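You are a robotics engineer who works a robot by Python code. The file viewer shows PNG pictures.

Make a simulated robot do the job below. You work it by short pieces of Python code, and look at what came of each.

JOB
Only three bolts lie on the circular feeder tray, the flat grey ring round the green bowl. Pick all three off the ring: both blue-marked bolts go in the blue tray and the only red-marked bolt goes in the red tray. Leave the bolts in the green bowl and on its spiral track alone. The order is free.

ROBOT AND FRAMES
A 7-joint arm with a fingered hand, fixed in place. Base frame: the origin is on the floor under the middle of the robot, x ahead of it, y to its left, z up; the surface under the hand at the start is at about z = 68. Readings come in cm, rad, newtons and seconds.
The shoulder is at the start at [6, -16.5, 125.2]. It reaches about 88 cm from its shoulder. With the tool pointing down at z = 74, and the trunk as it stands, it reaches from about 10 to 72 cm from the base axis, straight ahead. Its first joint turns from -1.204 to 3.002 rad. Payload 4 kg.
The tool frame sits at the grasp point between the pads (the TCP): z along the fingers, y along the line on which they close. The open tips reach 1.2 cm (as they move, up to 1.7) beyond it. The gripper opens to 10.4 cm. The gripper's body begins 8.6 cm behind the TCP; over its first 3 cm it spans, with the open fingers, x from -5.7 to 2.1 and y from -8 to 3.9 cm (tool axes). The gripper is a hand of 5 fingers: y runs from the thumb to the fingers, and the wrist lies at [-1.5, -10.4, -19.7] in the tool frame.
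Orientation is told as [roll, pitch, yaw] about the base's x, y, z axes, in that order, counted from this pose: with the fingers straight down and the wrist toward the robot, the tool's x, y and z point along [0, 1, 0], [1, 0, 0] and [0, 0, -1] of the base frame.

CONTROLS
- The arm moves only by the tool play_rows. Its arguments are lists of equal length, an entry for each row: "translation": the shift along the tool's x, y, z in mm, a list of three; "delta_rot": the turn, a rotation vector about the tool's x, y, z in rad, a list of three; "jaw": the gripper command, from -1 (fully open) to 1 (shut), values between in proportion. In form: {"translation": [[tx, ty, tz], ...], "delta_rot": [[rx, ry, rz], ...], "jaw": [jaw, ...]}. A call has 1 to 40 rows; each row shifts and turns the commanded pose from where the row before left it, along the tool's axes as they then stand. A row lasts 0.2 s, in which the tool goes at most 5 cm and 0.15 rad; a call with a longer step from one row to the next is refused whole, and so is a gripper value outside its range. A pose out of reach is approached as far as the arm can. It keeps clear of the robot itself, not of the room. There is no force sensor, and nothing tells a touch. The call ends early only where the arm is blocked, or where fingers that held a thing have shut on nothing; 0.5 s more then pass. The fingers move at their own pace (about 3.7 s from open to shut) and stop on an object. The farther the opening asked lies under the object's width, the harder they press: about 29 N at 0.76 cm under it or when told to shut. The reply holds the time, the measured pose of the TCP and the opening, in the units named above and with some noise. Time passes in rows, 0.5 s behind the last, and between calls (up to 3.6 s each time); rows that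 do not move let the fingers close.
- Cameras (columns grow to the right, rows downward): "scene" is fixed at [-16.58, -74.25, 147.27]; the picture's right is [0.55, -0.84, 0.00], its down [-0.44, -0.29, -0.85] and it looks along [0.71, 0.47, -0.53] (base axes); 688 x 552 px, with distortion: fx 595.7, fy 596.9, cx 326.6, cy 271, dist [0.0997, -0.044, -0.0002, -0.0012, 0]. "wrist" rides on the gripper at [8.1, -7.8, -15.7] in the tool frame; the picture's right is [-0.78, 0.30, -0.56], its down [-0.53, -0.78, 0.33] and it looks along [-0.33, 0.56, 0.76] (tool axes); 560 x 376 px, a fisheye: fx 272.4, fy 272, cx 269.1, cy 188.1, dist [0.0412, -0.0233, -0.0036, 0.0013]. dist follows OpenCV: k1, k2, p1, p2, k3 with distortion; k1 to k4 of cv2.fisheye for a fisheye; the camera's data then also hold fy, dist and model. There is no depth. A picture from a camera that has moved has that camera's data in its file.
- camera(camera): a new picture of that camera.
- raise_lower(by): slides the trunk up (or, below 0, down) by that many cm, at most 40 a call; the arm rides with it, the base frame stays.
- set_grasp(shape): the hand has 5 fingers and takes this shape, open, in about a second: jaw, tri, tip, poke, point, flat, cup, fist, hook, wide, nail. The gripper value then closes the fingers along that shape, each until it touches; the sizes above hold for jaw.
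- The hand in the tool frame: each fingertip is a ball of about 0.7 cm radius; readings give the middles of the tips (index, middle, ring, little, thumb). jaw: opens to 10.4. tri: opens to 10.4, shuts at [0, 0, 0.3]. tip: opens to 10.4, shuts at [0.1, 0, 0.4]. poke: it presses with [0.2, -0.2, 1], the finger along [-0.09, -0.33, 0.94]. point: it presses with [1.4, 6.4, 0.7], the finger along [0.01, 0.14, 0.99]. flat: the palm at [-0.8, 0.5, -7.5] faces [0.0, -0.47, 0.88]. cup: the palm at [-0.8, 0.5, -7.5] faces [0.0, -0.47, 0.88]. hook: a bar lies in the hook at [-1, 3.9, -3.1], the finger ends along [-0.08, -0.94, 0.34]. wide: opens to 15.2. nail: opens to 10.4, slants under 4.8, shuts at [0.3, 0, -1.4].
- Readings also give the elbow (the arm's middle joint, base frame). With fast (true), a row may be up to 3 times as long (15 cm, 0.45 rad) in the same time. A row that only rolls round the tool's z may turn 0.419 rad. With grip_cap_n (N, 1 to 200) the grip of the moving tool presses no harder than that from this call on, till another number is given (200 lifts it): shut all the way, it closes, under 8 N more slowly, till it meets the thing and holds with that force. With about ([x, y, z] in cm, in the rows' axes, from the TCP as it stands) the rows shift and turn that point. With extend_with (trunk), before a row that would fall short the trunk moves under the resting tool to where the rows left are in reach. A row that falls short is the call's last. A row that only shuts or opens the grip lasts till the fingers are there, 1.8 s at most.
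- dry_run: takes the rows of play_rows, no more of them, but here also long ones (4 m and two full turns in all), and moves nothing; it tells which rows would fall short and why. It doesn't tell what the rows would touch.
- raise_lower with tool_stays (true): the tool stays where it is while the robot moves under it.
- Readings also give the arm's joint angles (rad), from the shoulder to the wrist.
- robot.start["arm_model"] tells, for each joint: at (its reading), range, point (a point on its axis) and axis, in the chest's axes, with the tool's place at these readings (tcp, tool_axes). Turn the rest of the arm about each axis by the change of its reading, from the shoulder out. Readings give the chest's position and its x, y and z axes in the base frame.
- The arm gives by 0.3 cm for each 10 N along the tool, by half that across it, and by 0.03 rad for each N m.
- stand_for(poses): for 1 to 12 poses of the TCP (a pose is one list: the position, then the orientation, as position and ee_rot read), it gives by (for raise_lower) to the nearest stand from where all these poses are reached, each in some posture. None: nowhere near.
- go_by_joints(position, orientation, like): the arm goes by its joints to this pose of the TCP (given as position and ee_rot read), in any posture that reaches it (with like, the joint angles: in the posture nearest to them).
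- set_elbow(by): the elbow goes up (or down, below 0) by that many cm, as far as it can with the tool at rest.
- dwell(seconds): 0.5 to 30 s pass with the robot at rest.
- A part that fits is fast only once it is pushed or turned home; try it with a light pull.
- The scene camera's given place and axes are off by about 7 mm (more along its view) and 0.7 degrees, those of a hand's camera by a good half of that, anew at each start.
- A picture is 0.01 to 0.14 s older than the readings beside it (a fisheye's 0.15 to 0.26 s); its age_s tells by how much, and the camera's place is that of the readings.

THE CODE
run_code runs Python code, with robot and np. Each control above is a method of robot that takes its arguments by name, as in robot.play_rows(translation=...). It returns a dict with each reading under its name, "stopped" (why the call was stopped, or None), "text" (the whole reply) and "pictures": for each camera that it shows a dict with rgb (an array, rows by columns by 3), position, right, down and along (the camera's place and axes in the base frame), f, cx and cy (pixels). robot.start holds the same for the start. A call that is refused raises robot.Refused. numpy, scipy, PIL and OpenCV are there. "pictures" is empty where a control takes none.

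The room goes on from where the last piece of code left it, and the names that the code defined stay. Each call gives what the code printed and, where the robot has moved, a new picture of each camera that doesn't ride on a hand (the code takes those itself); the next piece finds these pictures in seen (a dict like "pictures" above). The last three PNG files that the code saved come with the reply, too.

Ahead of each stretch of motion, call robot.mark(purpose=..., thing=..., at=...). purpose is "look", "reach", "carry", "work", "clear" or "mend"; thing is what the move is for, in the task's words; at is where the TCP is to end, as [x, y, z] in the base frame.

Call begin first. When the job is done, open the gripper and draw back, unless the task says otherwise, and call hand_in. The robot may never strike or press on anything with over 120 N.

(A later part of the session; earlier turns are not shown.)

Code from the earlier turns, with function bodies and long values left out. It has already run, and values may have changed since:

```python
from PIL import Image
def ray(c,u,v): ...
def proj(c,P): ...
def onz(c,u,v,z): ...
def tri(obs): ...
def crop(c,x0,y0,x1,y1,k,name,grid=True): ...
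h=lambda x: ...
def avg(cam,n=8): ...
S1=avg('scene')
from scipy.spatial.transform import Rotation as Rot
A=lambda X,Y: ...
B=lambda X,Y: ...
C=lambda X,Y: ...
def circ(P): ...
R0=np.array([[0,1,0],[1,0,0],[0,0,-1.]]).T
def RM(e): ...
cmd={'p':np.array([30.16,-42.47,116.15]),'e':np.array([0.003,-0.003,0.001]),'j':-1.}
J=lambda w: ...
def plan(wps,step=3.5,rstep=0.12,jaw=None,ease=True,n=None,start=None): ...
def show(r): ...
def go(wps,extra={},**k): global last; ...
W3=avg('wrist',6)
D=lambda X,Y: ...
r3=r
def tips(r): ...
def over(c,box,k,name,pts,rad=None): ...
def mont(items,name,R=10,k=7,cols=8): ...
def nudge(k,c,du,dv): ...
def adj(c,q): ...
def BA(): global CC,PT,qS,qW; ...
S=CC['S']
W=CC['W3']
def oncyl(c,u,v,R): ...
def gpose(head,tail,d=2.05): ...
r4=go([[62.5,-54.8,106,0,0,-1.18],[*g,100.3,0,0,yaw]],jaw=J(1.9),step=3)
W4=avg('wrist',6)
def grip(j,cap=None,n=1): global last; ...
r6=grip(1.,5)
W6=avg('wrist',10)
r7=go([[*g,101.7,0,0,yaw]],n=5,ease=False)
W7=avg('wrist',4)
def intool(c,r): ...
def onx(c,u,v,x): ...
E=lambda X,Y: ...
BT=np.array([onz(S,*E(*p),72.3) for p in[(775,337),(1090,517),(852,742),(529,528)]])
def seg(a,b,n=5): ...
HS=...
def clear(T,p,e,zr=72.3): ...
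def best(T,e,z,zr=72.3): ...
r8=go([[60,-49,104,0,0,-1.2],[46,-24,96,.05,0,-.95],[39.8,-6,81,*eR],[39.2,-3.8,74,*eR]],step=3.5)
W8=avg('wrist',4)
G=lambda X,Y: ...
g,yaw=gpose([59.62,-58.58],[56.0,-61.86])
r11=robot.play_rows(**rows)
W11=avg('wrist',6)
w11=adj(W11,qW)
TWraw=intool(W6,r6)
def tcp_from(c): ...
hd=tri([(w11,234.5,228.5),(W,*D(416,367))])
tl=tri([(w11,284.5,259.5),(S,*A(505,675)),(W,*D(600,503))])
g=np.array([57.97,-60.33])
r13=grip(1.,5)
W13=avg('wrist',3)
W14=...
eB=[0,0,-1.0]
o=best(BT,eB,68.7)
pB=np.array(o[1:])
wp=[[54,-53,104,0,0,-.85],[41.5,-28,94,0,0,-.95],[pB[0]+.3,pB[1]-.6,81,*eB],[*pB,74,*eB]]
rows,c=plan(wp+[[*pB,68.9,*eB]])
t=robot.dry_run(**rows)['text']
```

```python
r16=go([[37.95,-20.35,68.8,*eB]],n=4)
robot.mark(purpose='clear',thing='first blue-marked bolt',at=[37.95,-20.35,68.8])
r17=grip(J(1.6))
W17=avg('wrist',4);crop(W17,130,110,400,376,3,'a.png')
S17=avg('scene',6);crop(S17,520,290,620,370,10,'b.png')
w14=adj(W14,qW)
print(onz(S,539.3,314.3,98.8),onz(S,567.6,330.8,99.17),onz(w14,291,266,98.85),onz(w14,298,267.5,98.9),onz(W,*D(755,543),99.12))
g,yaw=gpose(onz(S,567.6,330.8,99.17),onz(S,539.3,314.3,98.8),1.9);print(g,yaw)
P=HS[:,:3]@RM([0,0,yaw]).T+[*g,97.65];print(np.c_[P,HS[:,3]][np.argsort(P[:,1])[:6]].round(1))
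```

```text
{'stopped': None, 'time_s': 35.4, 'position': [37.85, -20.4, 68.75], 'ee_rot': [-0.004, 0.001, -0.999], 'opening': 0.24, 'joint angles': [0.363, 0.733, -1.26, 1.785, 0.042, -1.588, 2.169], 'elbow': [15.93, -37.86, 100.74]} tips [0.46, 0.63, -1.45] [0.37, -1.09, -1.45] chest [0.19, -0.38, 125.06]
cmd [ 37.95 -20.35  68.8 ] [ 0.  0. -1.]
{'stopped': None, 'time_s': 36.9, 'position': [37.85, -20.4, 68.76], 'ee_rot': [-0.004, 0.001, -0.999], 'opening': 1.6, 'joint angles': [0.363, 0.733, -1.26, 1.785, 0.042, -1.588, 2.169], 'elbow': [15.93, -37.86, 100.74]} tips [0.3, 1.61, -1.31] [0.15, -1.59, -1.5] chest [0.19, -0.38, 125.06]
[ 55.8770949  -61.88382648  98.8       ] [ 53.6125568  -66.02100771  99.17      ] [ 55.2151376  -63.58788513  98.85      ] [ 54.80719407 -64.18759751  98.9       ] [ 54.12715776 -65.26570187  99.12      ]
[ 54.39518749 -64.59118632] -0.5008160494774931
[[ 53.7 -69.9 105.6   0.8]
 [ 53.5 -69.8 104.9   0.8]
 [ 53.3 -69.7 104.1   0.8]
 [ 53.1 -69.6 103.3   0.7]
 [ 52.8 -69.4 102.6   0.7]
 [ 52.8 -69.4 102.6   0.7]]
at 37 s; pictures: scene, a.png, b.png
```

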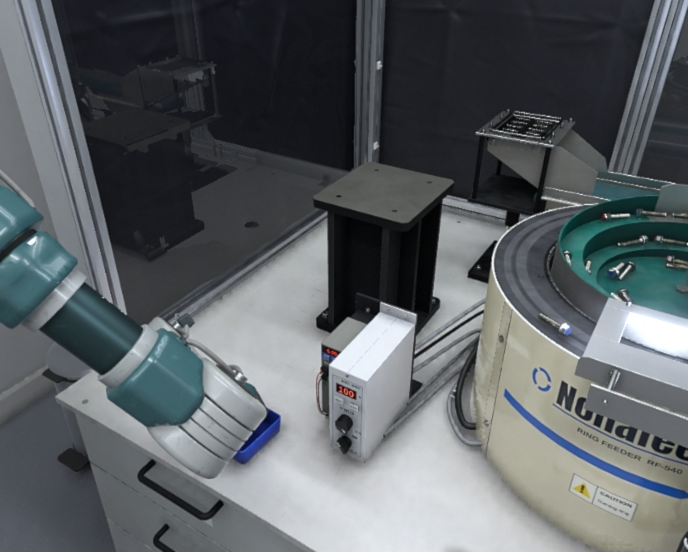

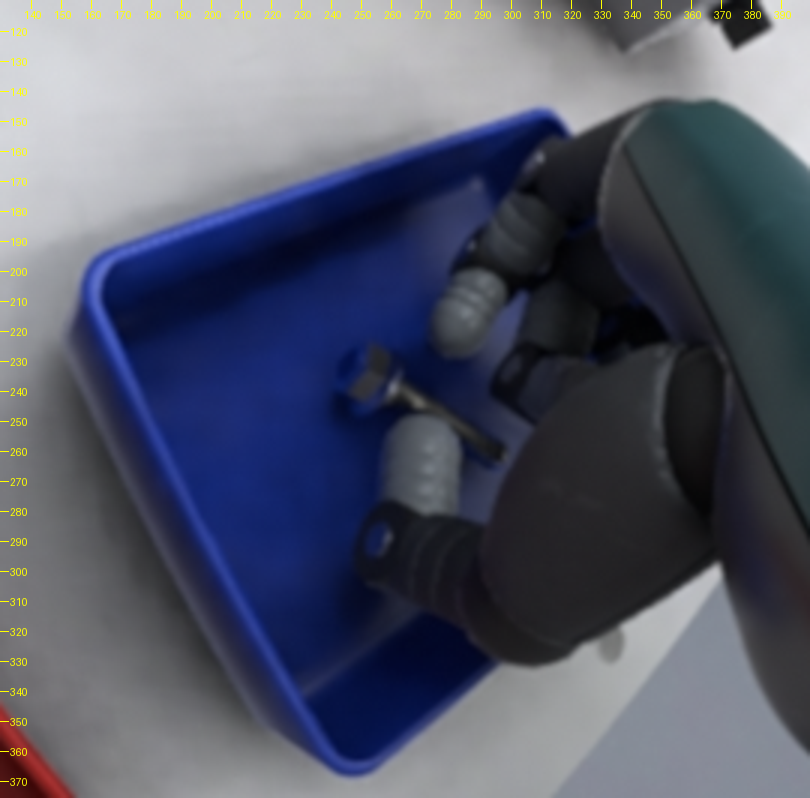

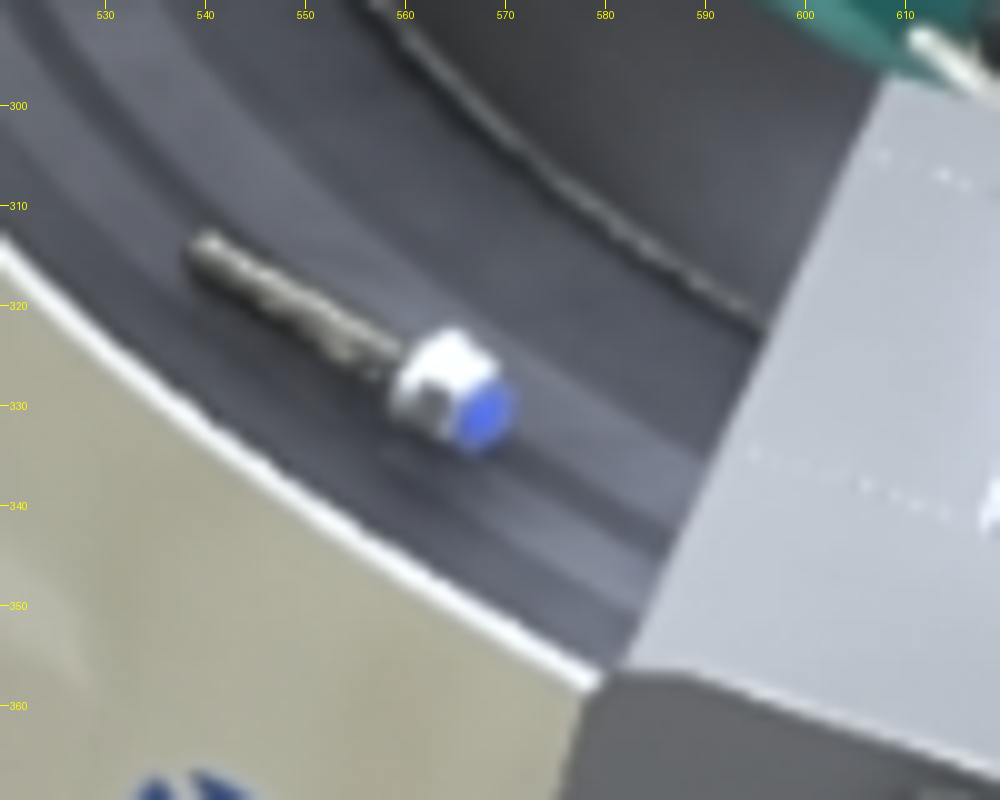

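```python
hd=onz(S,567.6,330.8,99.17);tl=np.array([55.95,-61.98,98.8]);u=(tl-hd)[:2];u/=np.linalg.norm(u)
yaw=float(np.arctan2(-u[0],u[1]));mid=np.r_[hd[:2]+1.85*u+[.05,-.03],99.1]
Rg=RM([0,0,yaw])@Rot.from_rotvec([0,-.5,0]).as_matrix();eG=Rot.from_matrix(Rg@R0.T).as_euler('xyz');pG=mid-Rg@[.33,-.12,-1.42]
P=HS[:,:3]@Rg.T+pG;print(pG,eG,'min y',(P[:,1]-HS[:,3]).min(),'min z',(P[:,2]-HS[:,3])[:-5].min())
robot.mark(purpose='reach',thing='second blue-marked bolt',at=pG.tolist())
wp=[[37.95,-20.5,75,*eB],[38.3,-21.5,82,*eB],[41.5,-29,95,*(np.array(eB)*.65+eG*.35)],[51.5,-57,105,*eG],[*pG[:2],pG[2]+2.8,*eG]]
rows,c=plan(wp+[[*pG,*eG]],step=4);t=robot.dry_run(**rows)['text'];print(t)
if t.startswith('every') and (P[:,1]-HS[:,3]).min()>-68.5:
    rows,c=plan(wp,step=3.7)
    rows['jaw']=[J(1.6)]*4+[J(1.95)]*(len(rows['jaw'])-4);c['j']=J(1.95)
    r18=robot.play_rows(**rows);cmd.update(c);show(r18)
    S18=avg('scene',6);W18=avg('wrist',6);w18=adj(W18,qW);print(tcp_from(W18),cmd,tips(r18)[[0,4]].mean(0),mid)
    pts=np.vstack([tips(r18)[[0,4]],hd,tl])
    over(w18,(200,150,380,330),5,'a.png',pts);over(adj(S18,qS),(500,250,620,370),8,'b.png',pts);crop(S18,100,330,300,480,4,'c.png')
```

```text
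[ 54.20685484 -65.34968073  98.01204319] [-0.5         0.         -0.52440877] min y -68.31011066984385 min z 98.3968311149203
every row is in reach
fingertips at the last pose, as now bent (base frame): [[56.1, -65.3, 99.0], [54.7, -63.7, 102.6], [53.9, -64.5, 104.2], [53.4, -65.0, 105.1], [53.3, -63.7, 99.2]]
{'stopped': None, 'time_s': 42.0, 'position': [54.19, -65.27, 100.94], 'ee_rot': [-0.505, 0.002, -0.53], 'opening': 1.93, 'joint angles': [0.981, 1.227, -0.916, 1.211, 0.648, -1.201, 0.41], 'elbow': [17.34, -48.01, 118.88]} tips [0.32, 1.62, -1.35] [0.21, -1.82, -1.47] chest [0.26, -0.65, 125.22]
(array([ 54.29, -65.14, 100.85]), array([-0.503,  0.003, -0.531])) {'p': array([ 54.20685484, -65.34968073, 100.81204319]), 'e': array([-0.5       ,  0.        , -0.52440877]), 'j': 0.625} [ 54.56773046 -64.43188171 102.04598483] [ 54.58885423 -64.44961048  99.1       ]
at 42 s; pictures: scene, a.png, b.png, c.png
```

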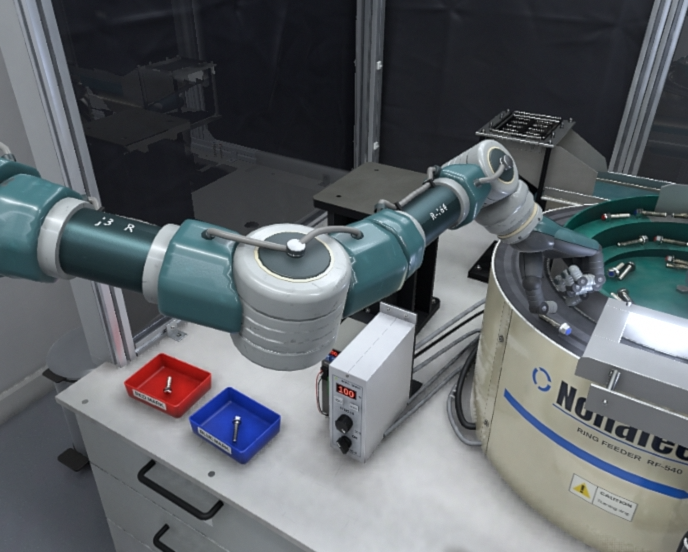

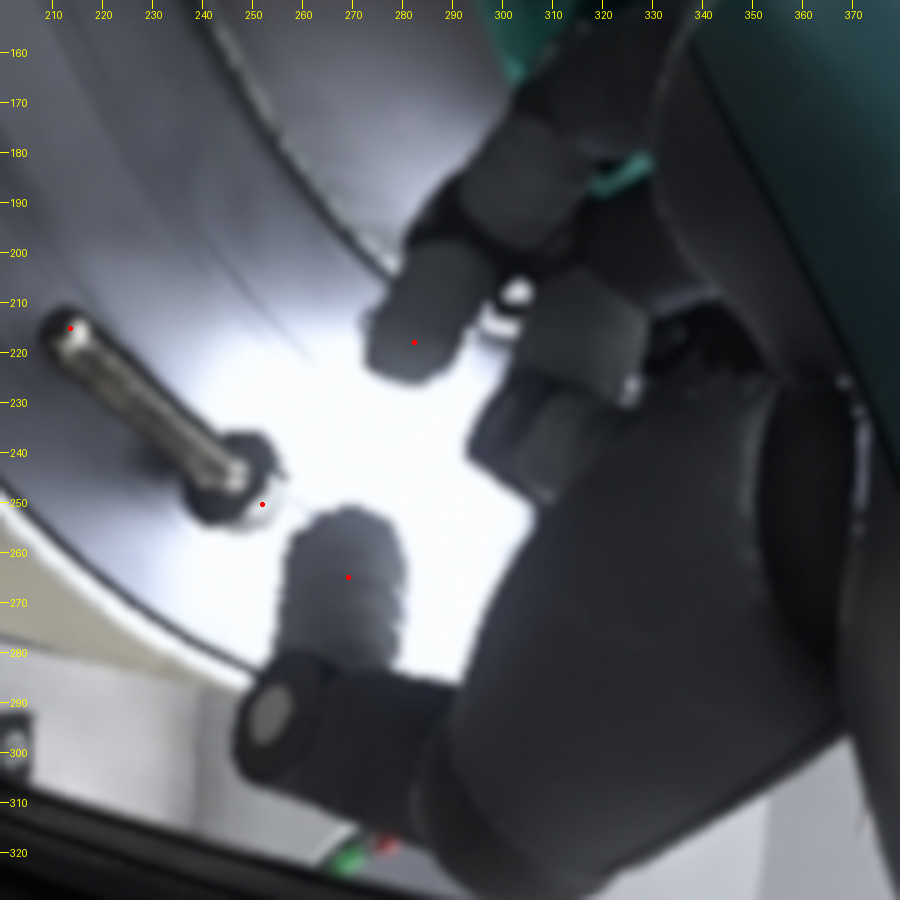

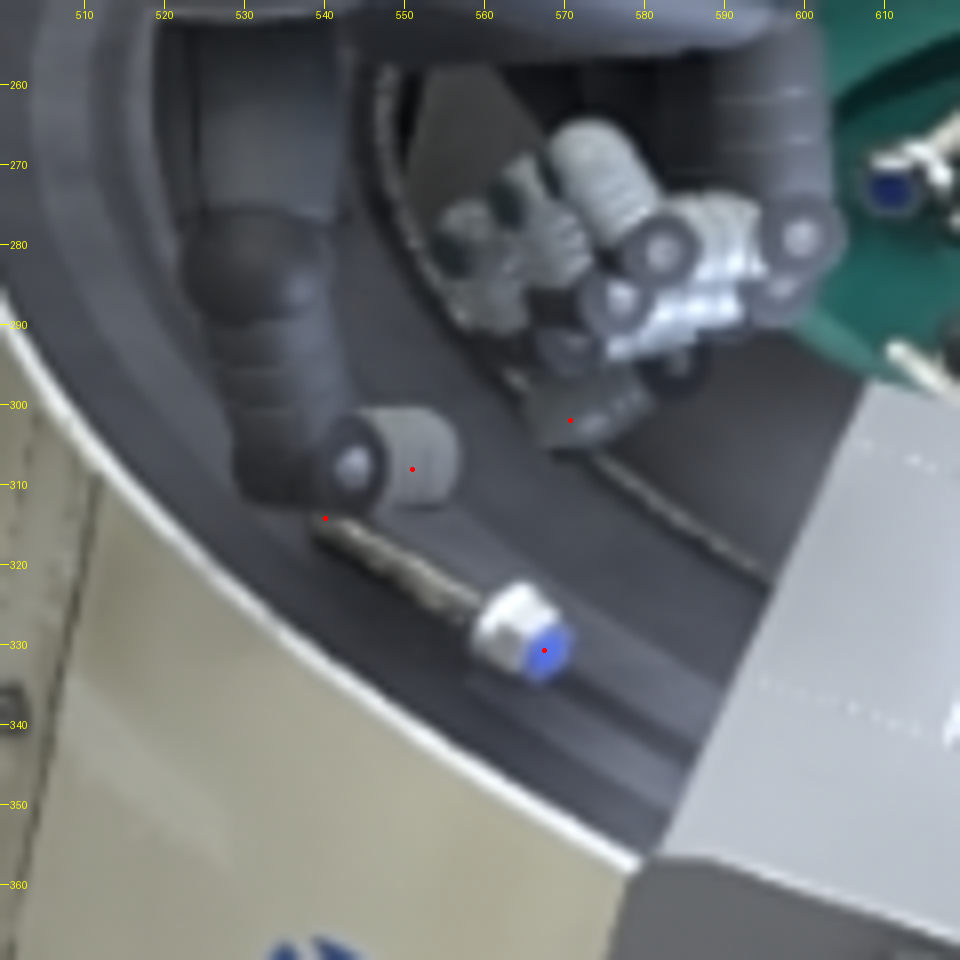

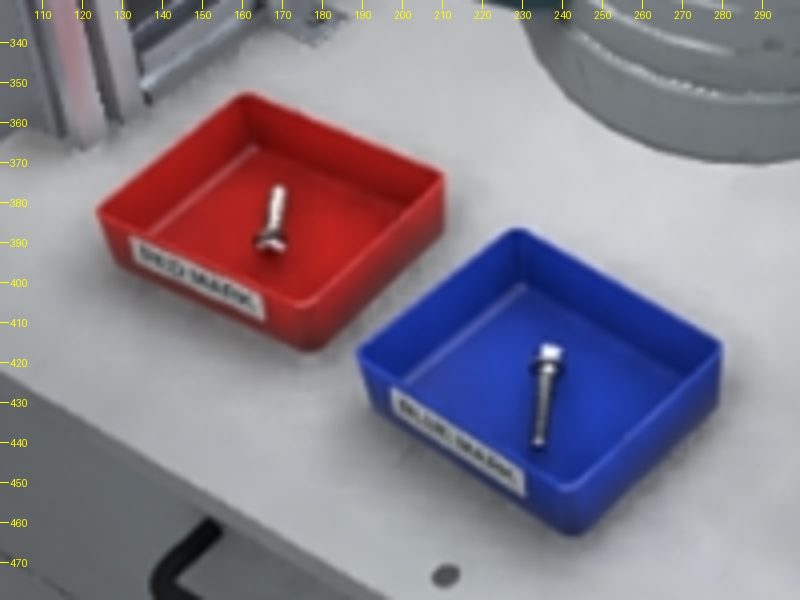

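```python
pG2=pG+[0,0,-.08]
r19=go([[*pG2,*eG]],n=4)
r20=grip(1.,5);print(tips(r20)[[0,4]])
W20=avg('wrist',3);crop(W20,200,150,350,300,5,'a.png')
if r20['opening']>.2:
    robot.mark(purpose='carry',thing='second blue-marked bolt',at=[38,-19,69.6])
    r21=go([[*(pG2+[0,0,4]),*eG]],n=5,ease=False)
    S21=avg('scene',3);W21=avg('wrist',3);crop(W21,200,150,350,300,5,'b.png');crop(S21,500,240,620,360,7,'c.png')
print(onz(S,236.8,416,69.5),onz(S,234,441,69.1))
```

```text
{'stopped': None, 'time_s': 43.7, 'position': [54.37, -65.3, 98.01], 'ee_rot': [-0.505, 0.002, -0.528], 'opening': 1.93, 'joint angles': [0.932, 1.211, -0.925, 1.192, 0.628, -1.15, 0.452], 'elbow': [17.28, -47.68, 118.04]} tips [0.32, 1.62, -1.35] [0.21, -1.82, -1.47] chest [0.27, -0.66, 125.22]
cmd [ 54.21 -65.35  97.93] [-0.5    0.    -0.524]
{'stopped': None, 'time_s': 45.7, 'position': [54.3, -65.34, 98.1], 'ee_rot': [-0.503, 0.002, -0.53], 'opening': 0.27, 'joint angles': [0.932, 1.211, -0.925, 1.189, 0.63, -1.148, 0.449], 'elbow': [17.28, -47.68, 118.04]} tips [0.36, 0.62, -1.28] [0.23, -1.18, -1.51] chest [0.26, -0.62, 125.22]
[[ 55.30795576 -64.84987059  99.04667753]
 [ 53.7538326  -63.94278978  99.31445658]]
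{'stopped': None, 'time_s': 47.1, 'position': [54.1, -65.25, 101.86], 'ee_rot': [-0.505, 0.002, -0.53], 'opening': 0.24, 'joint angles': [0.984, 1.234, -0.895, 1.227, 0.649, -1.223, 0.396], 'elbow': [17.34, -47.77, 119.21]} tips [0.36, 0.62, -1.28] [0.23, -1.18, -1.51] chest [0.26, -0.66, 125.22]
cmd [ 54.21 -65.35 101.93] [-0.5    0.    -0.524]
[ 40.39346305 -18.27983067  69.5       ] [ 36.0206717  -21.34043414  69.1       ]
at 47 s; pictures: scene, a.png, b.png, c.png
```

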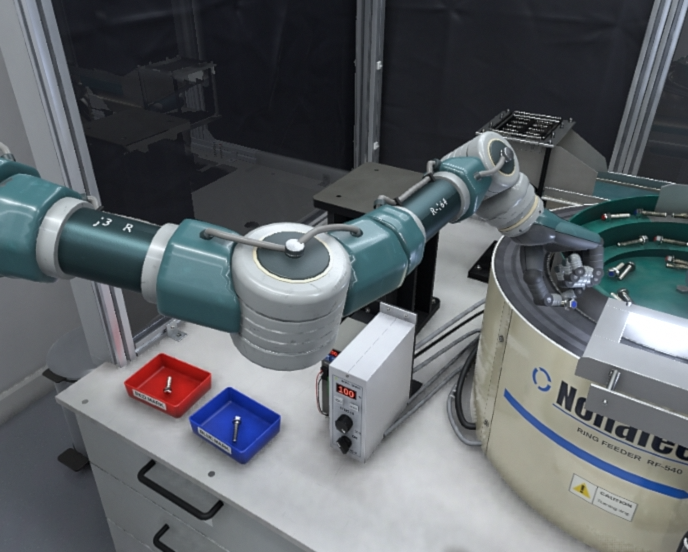

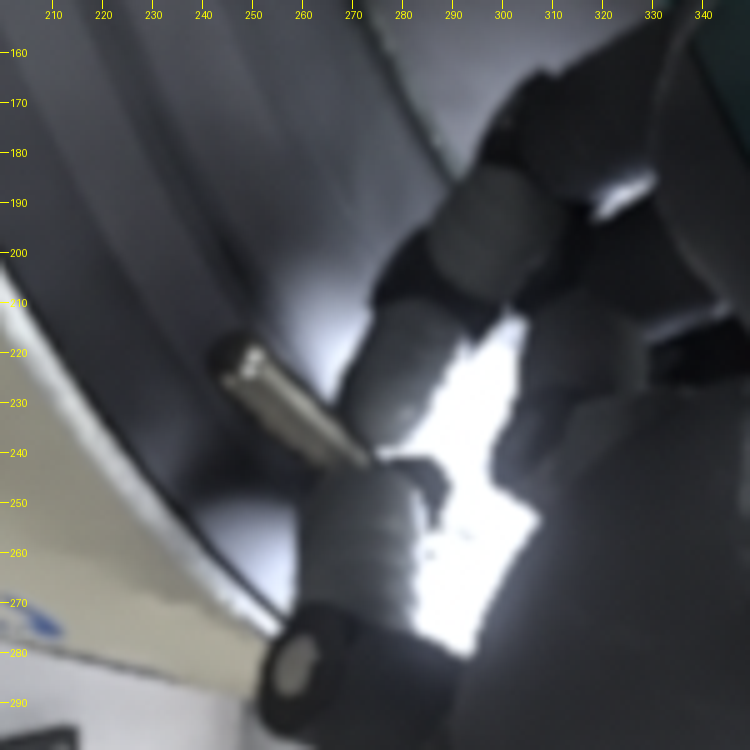

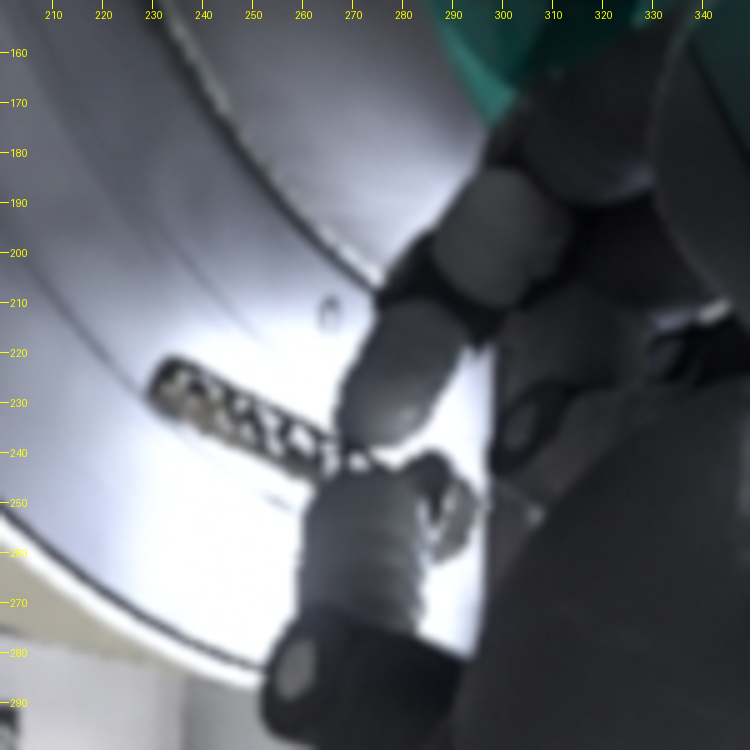

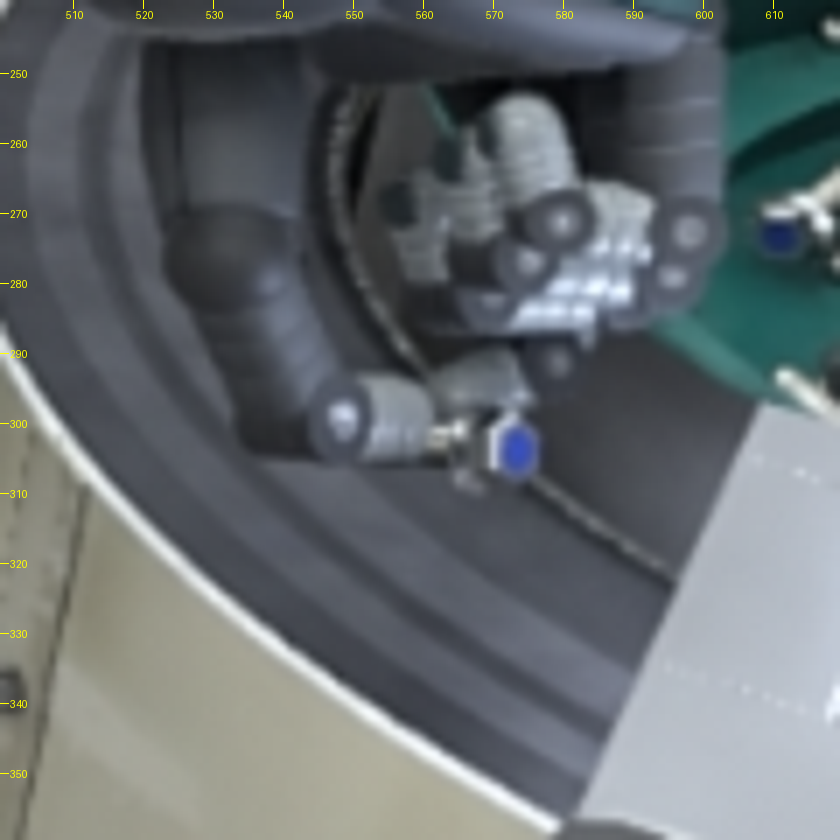

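```python
pB2=np.array([38.25,-21.25]);print(clear(BT,np.r_[pB2,69.4],eB))
wp=[[52,-57,104.5,*(eG*.9+np.array(eB)*.1)],[41.5,-29,94.5,*(eG*.25+np.array(eB)*.75)],[pB2[0]+.2,pB2[1]-.4,81,*eB],[*pB2,74,*eB]]
rows,c=plan(wp+[[*pB2,69.4,*eB]]);t=robot.dry_run(**rows)['text'];print(t)
if t.startswith('every'):
    robot.mark(purpose='carry',thing='second blue-marked bolt',at=[*pB2,69.4])
    r22=go(wp,step=3.2)
    W22=avg('wrist',4);over(adj(W22,qW),(110,110,400,376),4,'a.png',BT)
```

```text
0.7620363160247026
every row is in reach
fingertips at the last pose, as now bent (base frame): [[38.9, -21.6, 70.6], [37.4, -21.4, 74.7], [35.9, -22.2, 75.5], [34.9, -22.7, 76.0], [37.7, -20.1, 70.8]]
{'stopped': None, 'time_s': 52.6, 'position': [38.19, -21.27, 73.94], 'ee_rot': [-0.004, 0.001, -1.002], 'opening': 0.16, 'joint angles': [0.419, 0.82, -1.248, 1.948, 0.12, -1.686, 2.149], 'elbow': [16.52, -40.17, 103.04]} tips [0.36, 0.62, -1.28] [0.29, -1.3, -1.4] chest [0.21, -0.41, 125.23]
cmd [ 38.25 -21.25  74.  ] [ 0.  0. -1.]
at 53 s; pictures: scene, a.png
```

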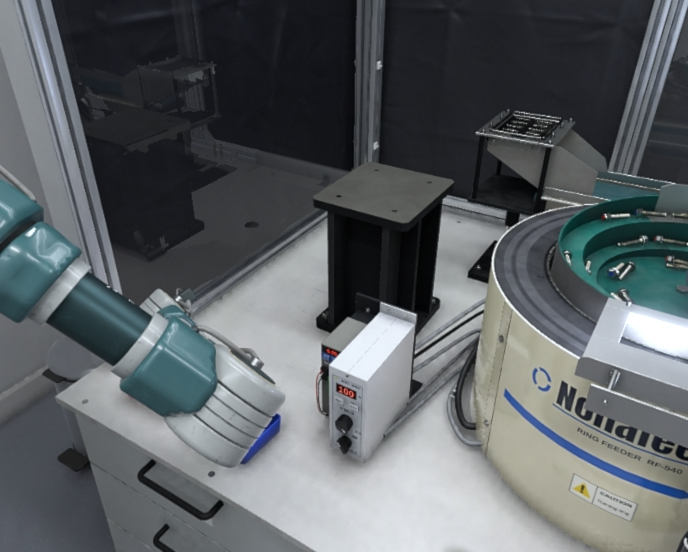

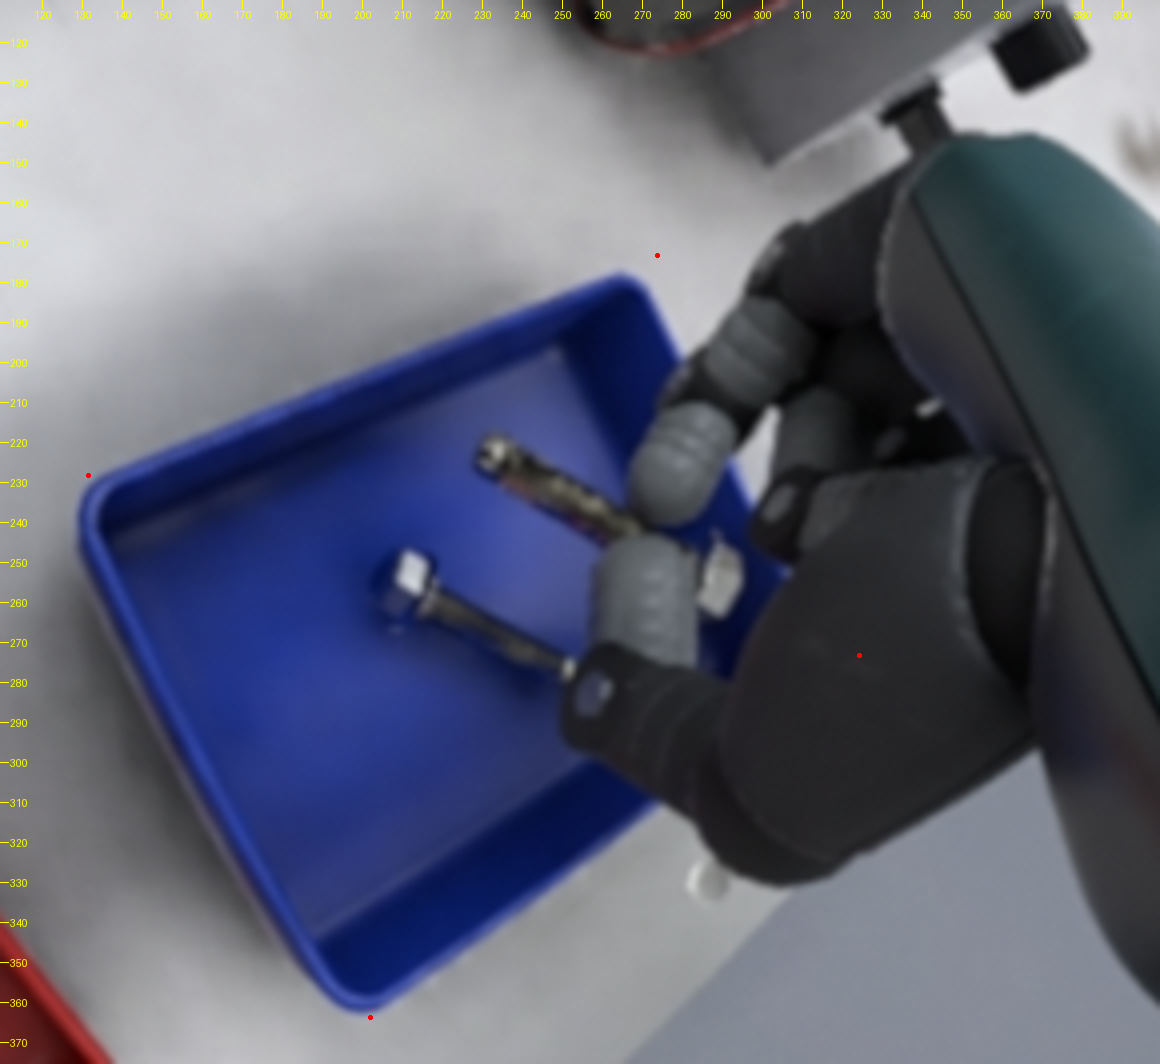

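```python
r23=go([[*pB2,69.4,*eB]],n=4)
robot.mark(purpose='clear',thing='second blue-marked bolt',at=[*pB2,69.4])
r24=grip(J(1.6))
W24=avg('wrist',4);crop(W24,130,110,400,376,3,'a.png')
```

```text
{'stopped': None, 'time_s': 53.8, 'position': [38.24, -21.24, 69.31], 'ee_rot': [-0.006, 0.001, -1.003], 'opening': 0.16, 'joint angles': [0.38, 0.759, -1.264, 1.798, 0.065, -1.585, 2.168], 'elbow': [16.35, -38.42, 101.27]} tips [0.36, 0.62, -1.28] [0.29, -1.3, -1.4] chest [0.22, -0.4, 125.23]
cmd [ 38.25 -21.25  69.4 ] [ 0.  0. -1.]
{'stopped': None, 'time_s': 55.3, 'position': [38.25, -21.22, 69.28], 'ee_rot': [-0.006, 0.002, -1.0], 'opening': 1.62, 'joint angles': [0.38, 0.757, -1.264, 1.796, 0.065, -1.583, 2.168], 'elbow': [16.35, -38.42, 101.27]} tips [0.32, 1.57, -1.23] [0.38, -1.64, -1.49] chest [0.21, -0.4, 125.23]
at 55 s; pictures: scene, a.png
```

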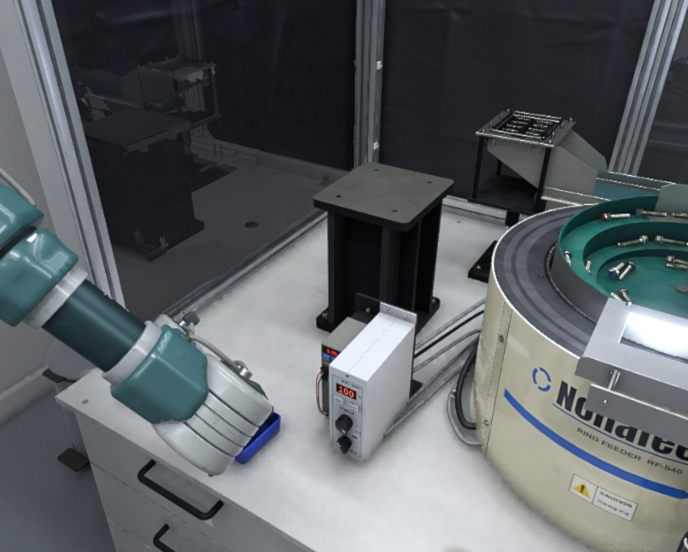

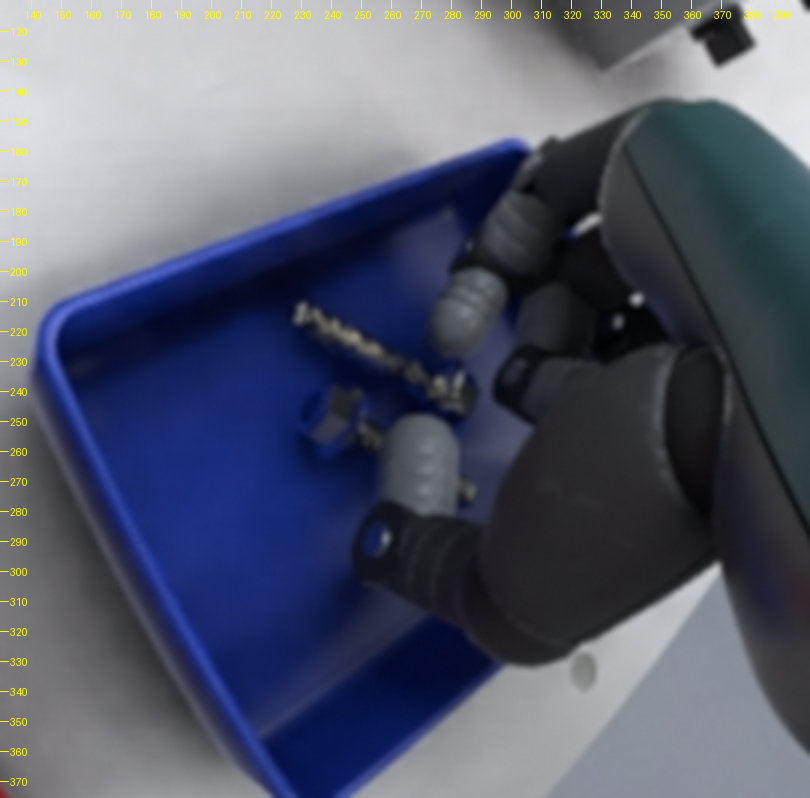

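```python
robot.mark(purpose='clear',thing='blue tray',at=[37,-25,96])
rows,c=plan([[*pB2,77,*eB],[37,-25,96,0,0,-.7]],step=3.2)
rows['jaw']=[J(1.6)]*4+[-1.]*(len(rows['jaw'])-4);c['j']=-1.
t=robot.dry_run(**rows)['text'];print(t)
if t.startswith('every'):
    r25=robot.play_rows(**rows);cmd.update(c);show(r25)
    S25=avg('scene',4);W25=avg('wrist',4);crop(W25,0,0,560,376,2,'a.png',False);crop(S25,100,330,300,480,4,'b.png')
    Image.fromarray(np.hstack([S1['rgb'][180:380,480:],S25['rgb'][180:380,480:]])).resize((1248,600),Image.BICUBIC).save('c.png')
```

```text
every row is in reach
fingertips at the last pose, as now bent (base frame): [[38.4, -25.7, 97.2], [36.2, -25.4, 100.7], [34.9, -26.4, 101.5], [34.1, -27.3, 102.2], [36.0, -23.7, 97.4]]
{'stopped': None, 'time_s': 58.1, 'position': [37.21, -24.9, 95.82], 'ee_rot': [-0.006, 0.002, -0.702], 'opening': 9.54, 'joint angles': [0.651, 1.232, -1.012, 2.513, 0.524, -1.791, 1.812], 'elbow': [14.63, -47.93, 115.56]} tips [0.1, 5.54, 0.25] [0.0, -5.91, 0.13] chest [0.17, -0.39, 125.17]
at 64 s; pictures: scene, a.png, b.png, c.png
```

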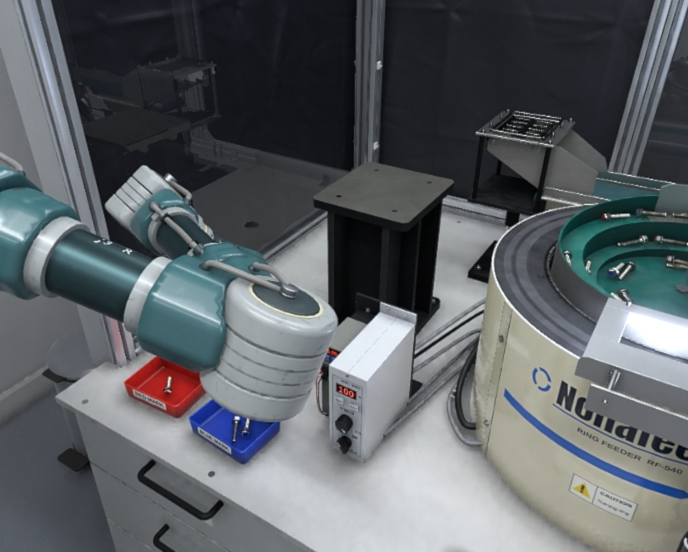

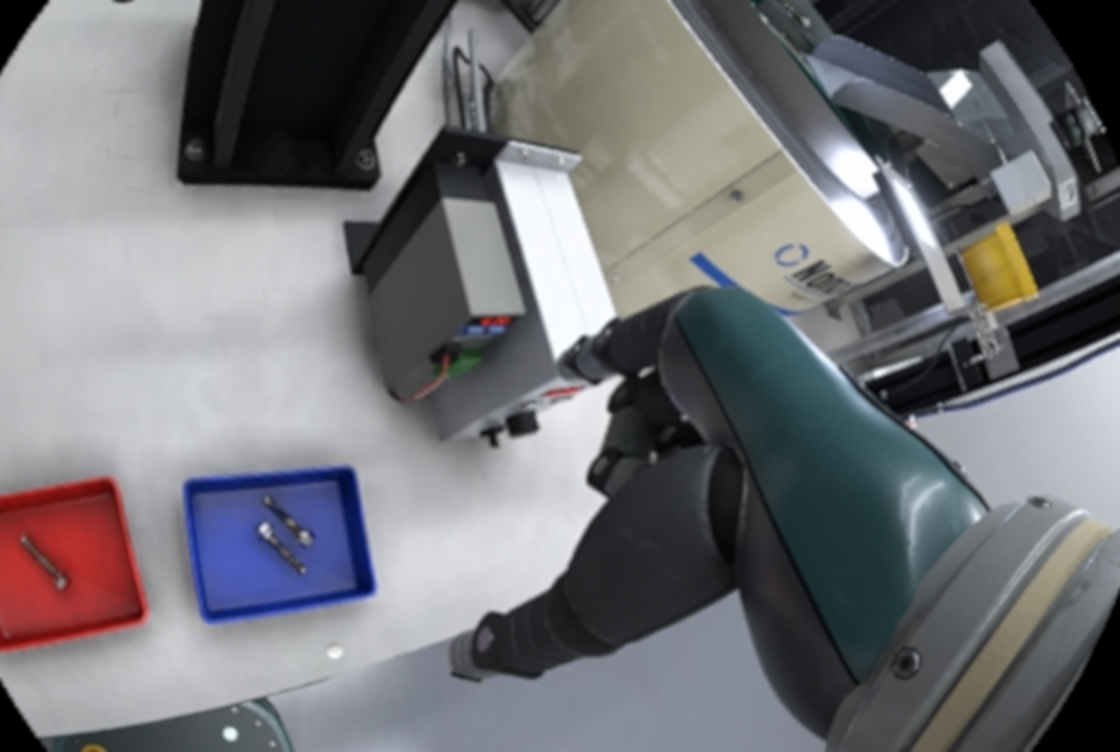

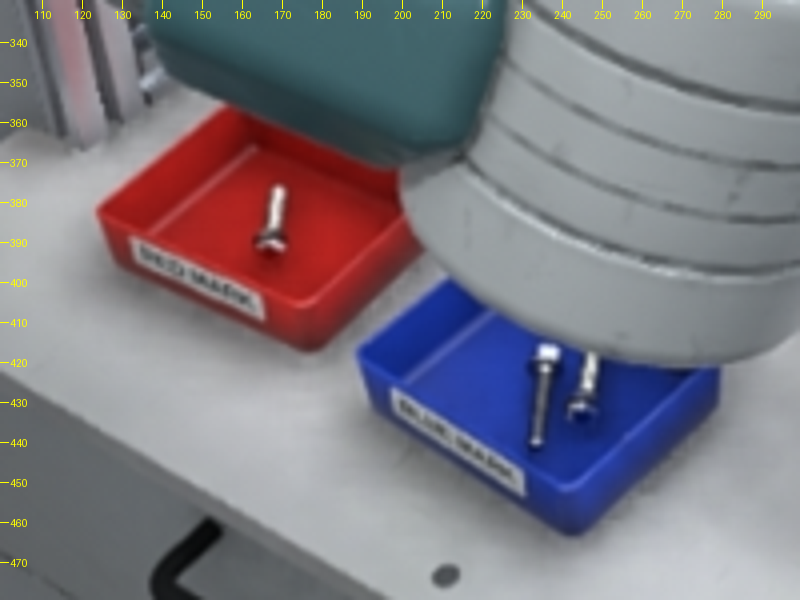

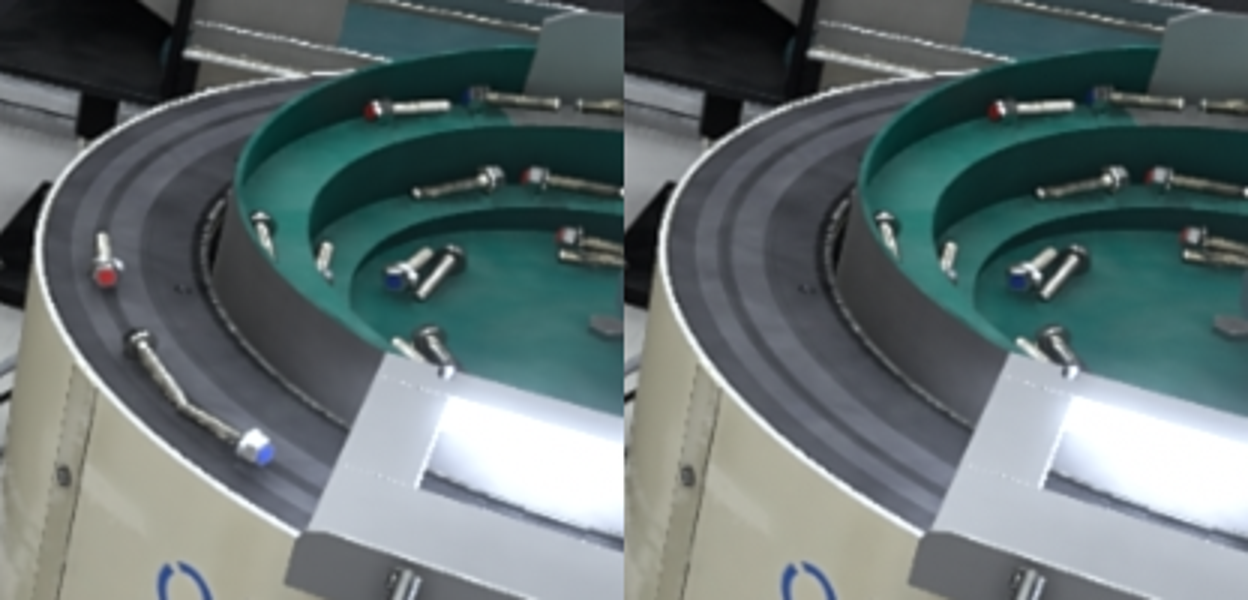

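Request:
hand_in()

```text
Handed in.
```

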